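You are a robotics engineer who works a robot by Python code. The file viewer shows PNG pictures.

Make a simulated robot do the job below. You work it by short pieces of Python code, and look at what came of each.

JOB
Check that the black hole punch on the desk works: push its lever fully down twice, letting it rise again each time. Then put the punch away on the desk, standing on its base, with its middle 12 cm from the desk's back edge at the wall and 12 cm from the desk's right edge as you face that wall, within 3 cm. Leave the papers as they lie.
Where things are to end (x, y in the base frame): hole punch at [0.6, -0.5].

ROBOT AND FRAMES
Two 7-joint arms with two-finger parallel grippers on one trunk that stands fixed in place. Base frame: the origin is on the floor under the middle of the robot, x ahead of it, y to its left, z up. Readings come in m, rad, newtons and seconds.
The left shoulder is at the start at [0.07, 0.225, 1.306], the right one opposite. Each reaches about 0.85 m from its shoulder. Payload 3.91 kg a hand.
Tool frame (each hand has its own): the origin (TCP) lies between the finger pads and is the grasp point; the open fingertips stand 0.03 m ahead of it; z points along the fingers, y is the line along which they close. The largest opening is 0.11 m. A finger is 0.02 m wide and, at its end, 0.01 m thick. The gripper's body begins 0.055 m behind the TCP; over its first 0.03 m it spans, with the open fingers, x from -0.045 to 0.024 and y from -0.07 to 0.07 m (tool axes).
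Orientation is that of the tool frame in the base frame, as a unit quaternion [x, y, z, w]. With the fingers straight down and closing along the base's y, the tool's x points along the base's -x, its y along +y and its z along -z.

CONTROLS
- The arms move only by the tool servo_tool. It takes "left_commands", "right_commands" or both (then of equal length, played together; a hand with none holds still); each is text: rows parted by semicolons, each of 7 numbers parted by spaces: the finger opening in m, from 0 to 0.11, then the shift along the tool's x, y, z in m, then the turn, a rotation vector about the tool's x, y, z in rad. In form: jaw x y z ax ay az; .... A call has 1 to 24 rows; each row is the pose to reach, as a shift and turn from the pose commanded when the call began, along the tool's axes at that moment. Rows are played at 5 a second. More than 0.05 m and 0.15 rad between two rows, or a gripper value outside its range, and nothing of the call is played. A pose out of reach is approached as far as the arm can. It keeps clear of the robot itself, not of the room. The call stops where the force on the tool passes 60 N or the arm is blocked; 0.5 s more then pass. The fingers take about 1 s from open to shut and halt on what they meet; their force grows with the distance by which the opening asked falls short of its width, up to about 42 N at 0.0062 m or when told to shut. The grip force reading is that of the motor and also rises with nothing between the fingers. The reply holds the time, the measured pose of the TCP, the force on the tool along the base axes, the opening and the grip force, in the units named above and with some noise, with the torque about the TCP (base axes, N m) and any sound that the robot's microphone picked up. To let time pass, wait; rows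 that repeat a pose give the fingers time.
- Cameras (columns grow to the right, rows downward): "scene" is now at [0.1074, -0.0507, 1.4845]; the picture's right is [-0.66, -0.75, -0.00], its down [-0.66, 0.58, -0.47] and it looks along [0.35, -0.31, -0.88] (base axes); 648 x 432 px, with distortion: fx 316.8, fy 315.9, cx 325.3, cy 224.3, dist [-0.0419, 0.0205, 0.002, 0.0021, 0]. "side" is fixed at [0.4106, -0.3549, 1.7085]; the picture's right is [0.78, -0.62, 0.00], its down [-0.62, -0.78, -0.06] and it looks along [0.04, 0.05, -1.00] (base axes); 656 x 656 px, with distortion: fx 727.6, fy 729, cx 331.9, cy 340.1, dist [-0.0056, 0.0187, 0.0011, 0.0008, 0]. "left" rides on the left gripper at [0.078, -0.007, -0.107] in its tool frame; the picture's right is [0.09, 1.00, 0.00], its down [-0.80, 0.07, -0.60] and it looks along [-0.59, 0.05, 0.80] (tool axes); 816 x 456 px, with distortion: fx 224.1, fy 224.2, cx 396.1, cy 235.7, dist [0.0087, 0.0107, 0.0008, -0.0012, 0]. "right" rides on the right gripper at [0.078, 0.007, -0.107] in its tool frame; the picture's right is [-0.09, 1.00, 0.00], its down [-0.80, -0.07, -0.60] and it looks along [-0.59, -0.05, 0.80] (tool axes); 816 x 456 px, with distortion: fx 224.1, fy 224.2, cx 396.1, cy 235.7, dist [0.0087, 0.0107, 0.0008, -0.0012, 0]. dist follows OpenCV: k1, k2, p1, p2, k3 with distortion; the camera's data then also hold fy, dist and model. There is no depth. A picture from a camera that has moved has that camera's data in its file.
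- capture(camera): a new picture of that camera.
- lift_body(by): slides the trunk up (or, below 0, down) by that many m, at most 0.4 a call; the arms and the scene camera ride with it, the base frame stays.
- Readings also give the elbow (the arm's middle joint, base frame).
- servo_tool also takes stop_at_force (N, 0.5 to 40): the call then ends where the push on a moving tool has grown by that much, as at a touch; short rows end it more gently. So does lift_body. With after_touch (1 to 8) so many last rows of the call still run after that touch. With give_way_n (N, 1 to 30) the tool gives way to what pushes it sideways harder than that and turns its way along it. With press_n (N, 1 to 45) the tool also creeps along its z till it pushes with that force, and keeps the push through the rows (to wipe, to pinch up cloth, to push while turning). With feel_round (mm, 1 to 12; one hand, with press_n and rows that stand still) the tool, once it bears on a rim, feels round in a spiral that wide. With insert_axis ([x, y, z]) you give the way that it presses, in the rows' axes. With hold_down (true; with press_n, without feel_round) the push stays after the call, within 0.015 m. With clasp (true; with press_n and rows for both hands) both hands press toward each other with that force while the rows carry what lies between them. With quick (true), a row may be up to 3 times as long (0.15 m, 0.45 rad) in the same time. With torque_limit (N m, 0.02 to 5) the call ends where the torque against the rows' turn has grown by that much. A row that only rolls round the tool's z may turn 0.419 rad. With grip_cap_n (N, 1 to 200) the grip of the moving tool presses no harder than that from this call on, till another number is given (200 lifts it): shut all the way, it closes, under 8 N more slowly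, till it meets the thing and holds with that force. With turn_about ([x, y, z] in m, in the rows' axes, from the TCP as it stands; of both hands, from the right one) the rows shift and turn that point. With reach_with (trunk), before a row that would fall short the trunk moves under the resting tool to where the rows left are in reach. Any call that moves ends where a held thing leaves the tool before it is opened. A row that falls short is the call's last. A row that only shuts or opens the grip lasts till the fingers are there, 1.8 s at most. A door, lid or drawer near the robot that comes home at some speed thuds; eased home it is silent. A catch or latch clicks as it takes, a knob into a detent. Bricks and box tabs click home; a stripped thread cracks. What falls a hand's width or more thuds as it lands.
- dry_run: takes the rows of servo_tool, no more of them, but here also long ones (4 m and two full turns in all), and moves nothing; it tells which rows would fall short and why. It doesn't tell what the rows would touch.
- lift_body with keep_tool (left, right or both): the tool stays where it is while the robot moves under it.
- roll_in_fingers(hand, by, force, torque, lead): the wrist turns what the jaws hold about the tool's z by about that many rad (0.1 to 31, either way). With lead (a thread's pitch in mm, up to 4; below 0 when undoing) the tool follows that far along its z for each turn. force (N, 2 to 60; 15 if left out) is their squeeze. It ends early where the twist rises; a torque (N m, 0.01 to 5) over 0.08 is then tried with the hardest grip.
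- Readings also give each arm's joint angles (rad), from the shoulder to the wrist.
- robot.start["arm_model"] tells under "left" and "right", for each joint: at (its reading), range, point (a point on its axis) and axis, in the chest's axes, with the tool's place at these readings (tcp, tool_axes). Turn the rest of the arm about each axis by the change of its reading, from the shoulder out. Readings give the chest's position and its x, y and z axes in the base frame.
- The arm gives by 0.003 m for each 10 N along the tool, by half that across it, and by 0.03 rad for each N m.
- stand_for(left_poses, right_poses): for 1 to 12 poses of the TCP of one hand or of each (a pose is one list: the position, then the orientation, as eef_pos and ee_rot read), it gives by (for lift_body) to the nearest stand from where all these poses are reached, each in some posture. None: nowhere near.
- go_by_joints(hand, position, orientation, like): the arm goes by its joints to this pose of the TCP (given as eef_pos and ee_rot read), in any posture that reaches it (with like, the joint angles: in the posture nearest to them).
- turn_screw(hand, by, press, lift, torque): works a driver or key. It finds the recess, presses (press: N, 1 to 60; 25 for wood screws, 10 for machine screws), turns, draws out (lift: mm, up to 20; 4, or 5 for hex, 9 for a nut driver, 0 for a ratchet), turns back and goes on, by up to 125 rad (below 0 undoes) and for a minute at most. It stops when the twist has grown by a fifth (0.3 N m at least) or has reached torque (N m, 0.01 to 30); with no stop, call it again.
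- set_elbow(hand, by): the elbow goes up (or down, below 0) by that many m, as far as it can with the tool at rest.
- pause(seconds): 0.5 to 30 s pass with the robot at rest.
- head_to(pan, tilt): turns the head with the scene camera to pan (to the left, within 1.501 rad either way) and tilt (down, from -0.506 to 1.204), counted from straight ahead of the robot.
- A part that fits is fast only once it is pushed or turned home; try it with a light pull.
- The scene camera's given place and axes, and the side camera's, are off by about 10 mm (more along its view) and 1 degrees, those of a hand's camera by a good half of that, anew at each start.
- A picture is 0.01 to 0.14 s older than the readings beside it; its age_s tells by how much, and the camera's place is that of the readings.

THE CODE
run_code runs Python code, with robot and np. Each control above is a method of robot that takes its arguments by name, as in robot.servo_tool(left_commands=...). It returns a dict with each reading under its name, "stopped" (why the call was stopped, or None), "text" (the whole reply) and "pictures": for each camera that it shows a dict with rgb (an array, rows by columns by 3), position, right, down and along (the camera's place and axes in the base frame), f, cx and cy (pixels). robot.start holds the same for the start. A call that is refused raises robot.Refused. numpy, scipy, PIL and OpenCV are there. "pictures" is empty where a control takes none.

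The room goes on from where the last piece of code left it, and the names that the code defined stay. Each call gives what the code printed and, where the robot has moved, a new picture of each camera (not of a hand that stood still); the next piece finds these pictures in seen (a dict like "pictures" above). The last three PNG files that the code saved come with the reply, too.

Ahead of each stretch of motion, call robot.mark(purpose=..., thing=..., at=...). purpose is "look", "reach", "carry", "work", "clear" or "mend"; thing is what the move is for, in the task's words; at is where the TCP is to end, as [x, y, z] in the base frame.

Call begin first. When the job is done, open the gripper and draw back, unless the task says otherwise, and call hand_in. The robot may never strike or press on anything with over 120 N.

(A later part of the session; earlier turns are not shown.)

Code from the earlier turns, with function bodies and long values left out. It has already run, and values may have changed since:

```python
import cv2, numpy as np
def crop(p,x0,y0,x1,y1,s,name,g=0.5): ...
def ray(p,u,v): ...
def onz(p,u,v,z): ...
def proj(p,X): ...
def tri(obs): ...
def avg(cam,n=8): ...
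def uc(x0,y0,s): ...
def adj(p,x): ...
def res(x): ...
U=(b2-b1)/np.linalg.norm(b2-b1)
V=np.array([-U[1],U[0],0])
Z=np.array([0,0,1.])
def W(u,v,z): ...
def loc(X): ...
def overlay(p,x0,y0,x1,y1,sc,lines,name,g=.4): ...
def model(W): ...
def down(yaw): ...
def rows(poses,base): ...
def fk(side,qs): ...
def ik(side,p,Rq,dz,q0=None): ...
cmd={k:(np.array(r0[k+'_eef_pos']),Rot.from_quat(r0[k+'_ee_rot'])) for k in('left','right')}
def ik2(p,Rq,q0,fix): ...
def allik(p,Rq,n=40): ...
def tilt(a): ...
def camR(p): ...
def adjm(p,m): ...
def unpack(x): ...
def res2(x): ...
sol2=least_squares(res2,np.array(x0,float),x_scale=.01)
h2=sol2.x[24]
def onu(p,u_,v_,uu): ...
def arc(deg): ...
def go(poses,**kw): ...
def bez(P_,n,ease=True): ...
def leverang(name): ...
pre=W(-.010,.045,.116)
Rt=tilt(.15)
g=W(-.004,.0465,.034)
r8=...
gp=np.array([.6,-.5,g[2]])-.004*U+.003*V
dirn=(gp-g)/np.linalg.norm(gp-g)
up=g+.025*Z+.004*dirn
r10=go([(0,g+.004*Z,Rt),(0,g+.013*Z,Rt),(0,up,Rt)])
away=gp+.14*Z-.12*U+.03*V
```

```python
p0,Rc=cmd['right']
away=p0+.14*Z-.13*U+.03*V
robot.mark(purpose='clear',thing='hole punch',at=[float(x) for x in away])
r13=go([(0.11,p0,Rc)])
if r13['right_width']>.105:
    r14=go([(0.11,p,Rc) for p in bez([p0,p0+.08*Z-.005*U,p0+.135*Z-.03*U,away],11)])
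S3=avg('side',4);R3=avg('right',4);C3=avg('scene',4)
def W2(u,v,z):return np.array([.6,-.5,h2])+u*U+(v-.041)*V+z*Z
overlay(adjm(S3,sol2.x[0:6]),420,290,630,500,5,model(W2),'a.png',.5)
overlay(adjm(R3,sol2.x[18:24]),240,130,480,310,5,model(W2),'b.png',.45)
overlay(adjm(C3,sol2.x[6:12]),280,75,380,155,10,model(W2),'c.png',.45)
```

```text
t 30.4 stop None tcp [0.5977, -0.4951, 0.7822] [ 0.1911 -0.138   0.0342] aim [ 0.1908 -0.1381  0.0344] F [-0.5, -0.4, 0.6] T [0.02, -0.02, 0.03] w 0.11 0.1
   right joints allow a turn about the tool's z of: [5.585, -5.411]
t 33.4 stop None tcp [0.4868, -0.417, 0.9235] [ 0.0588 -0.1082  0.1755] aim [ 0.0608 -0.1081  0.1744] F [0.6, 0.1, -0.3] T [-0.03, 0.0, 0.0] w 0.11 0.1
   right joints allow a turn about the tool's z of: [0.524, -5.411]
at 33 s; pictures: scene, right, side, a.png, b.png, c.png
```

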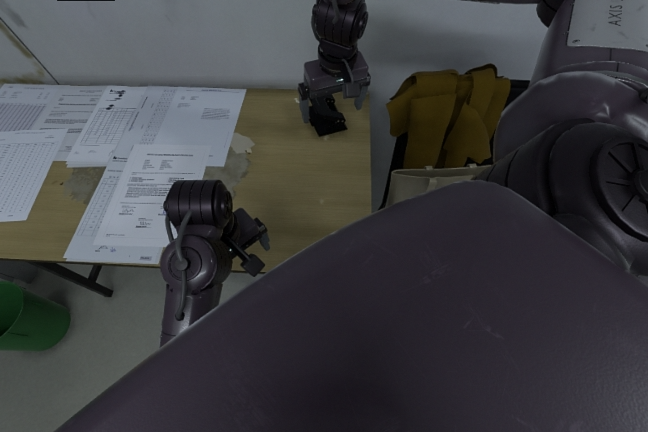

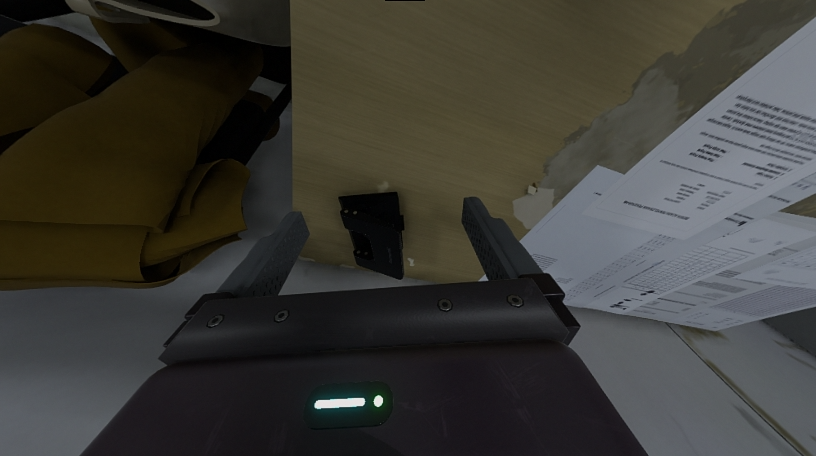

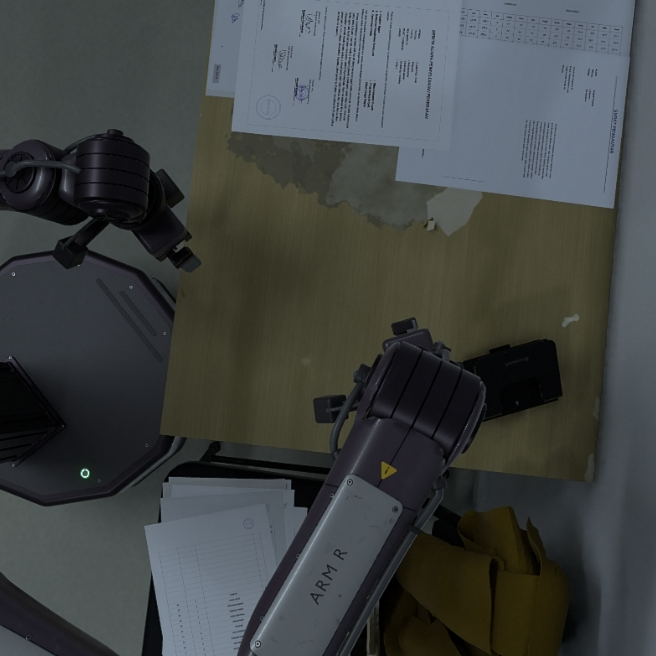

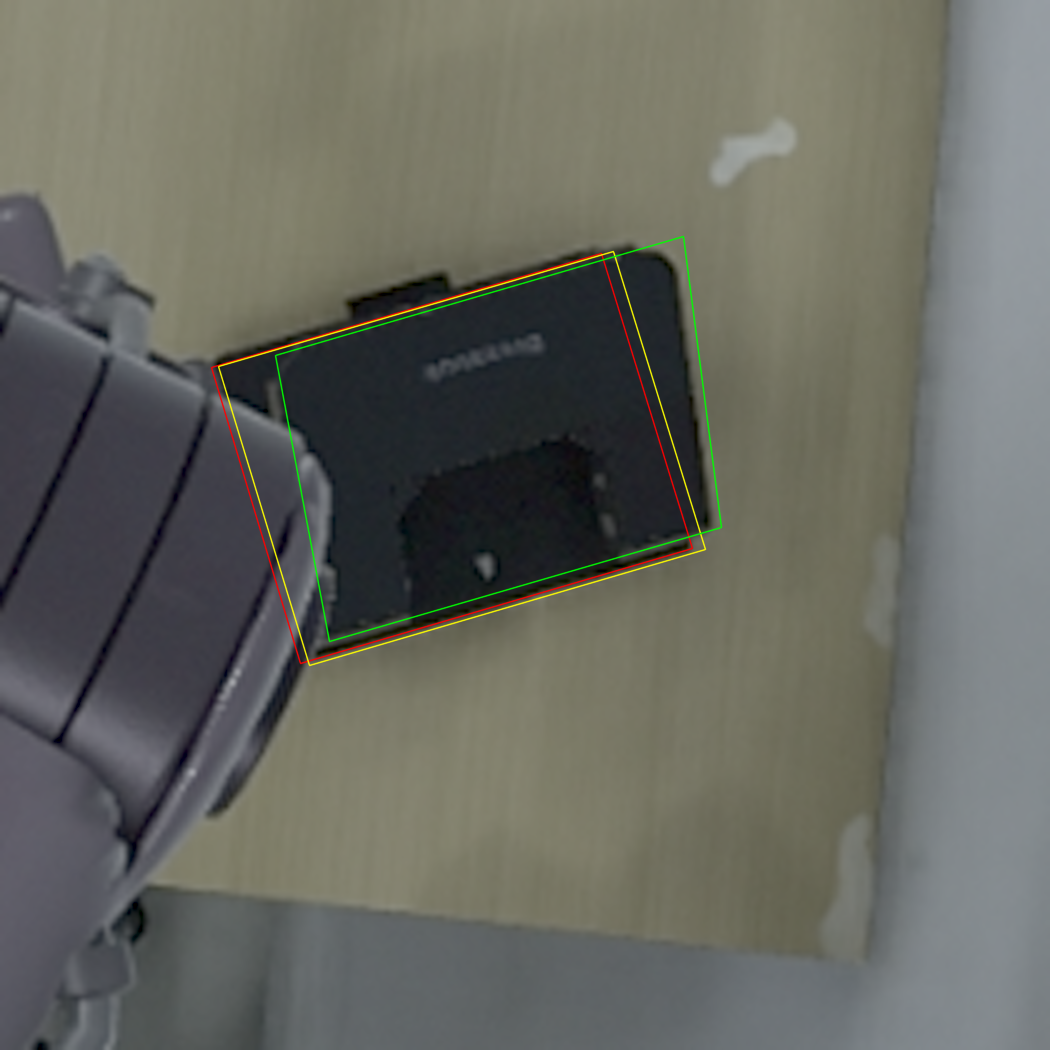

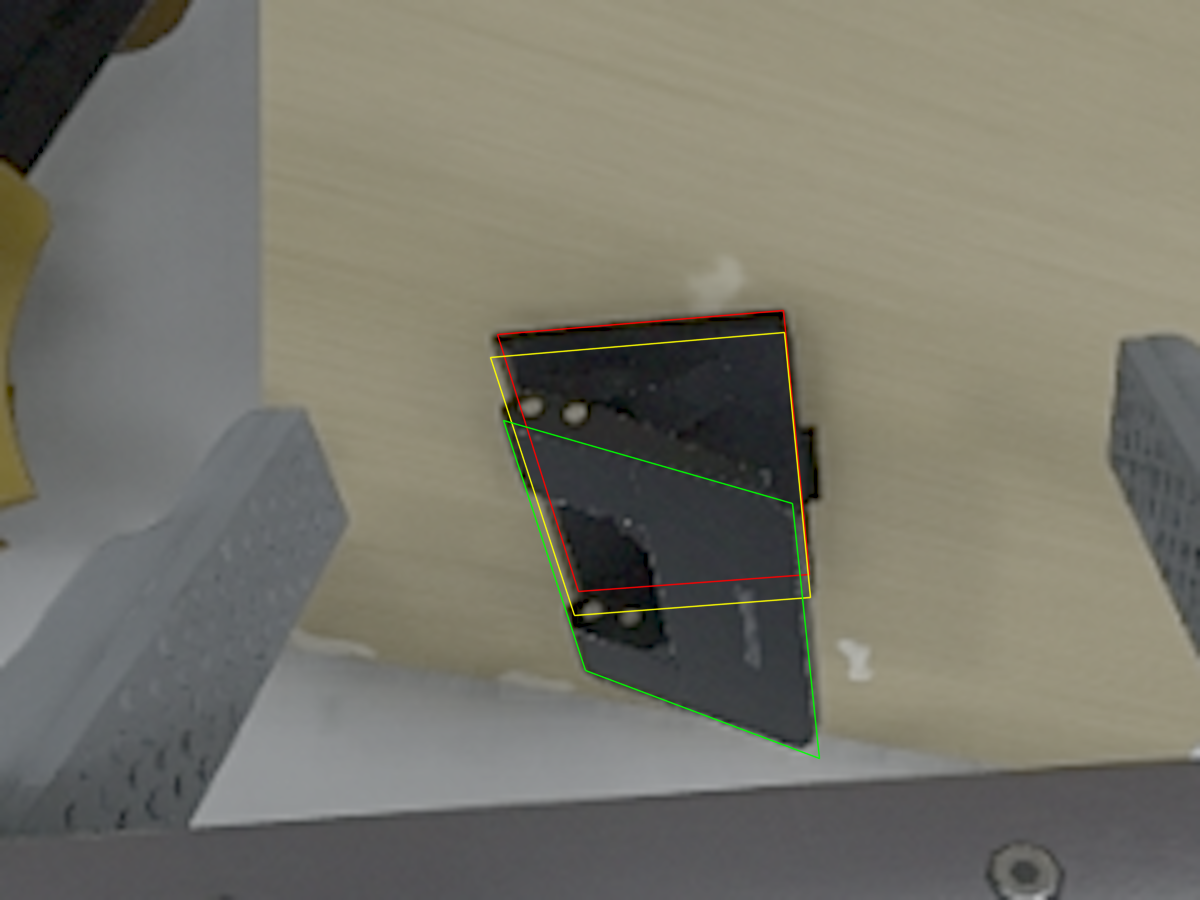

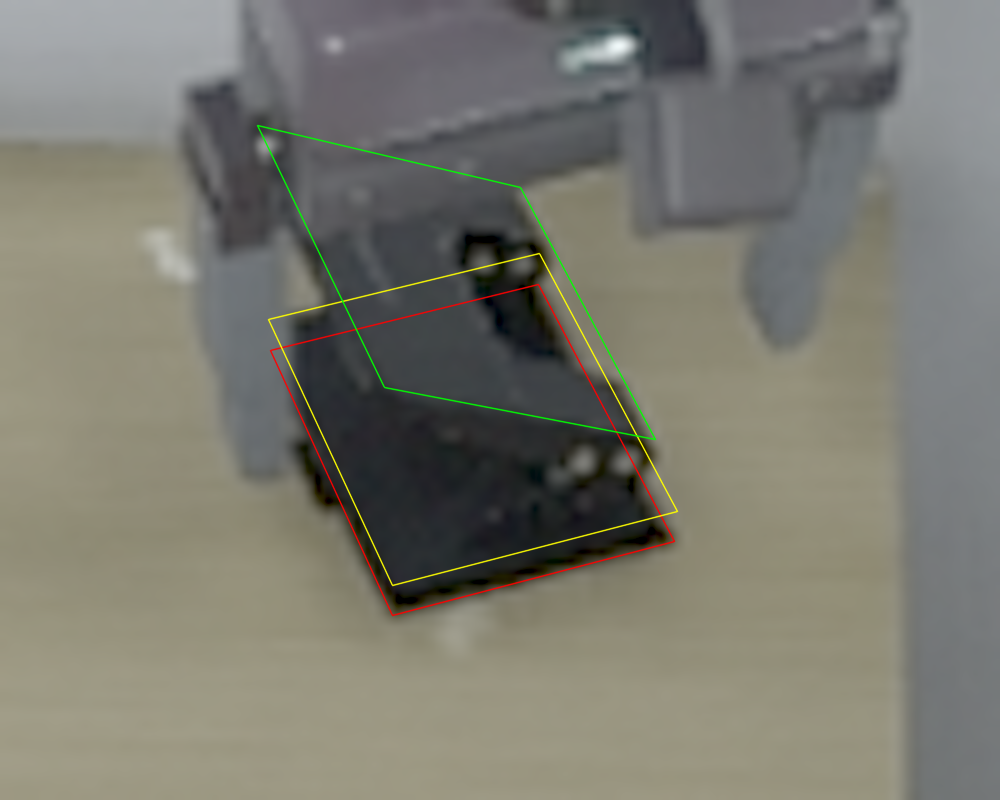

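Request:
hand_in()

```text
Handed in.
```

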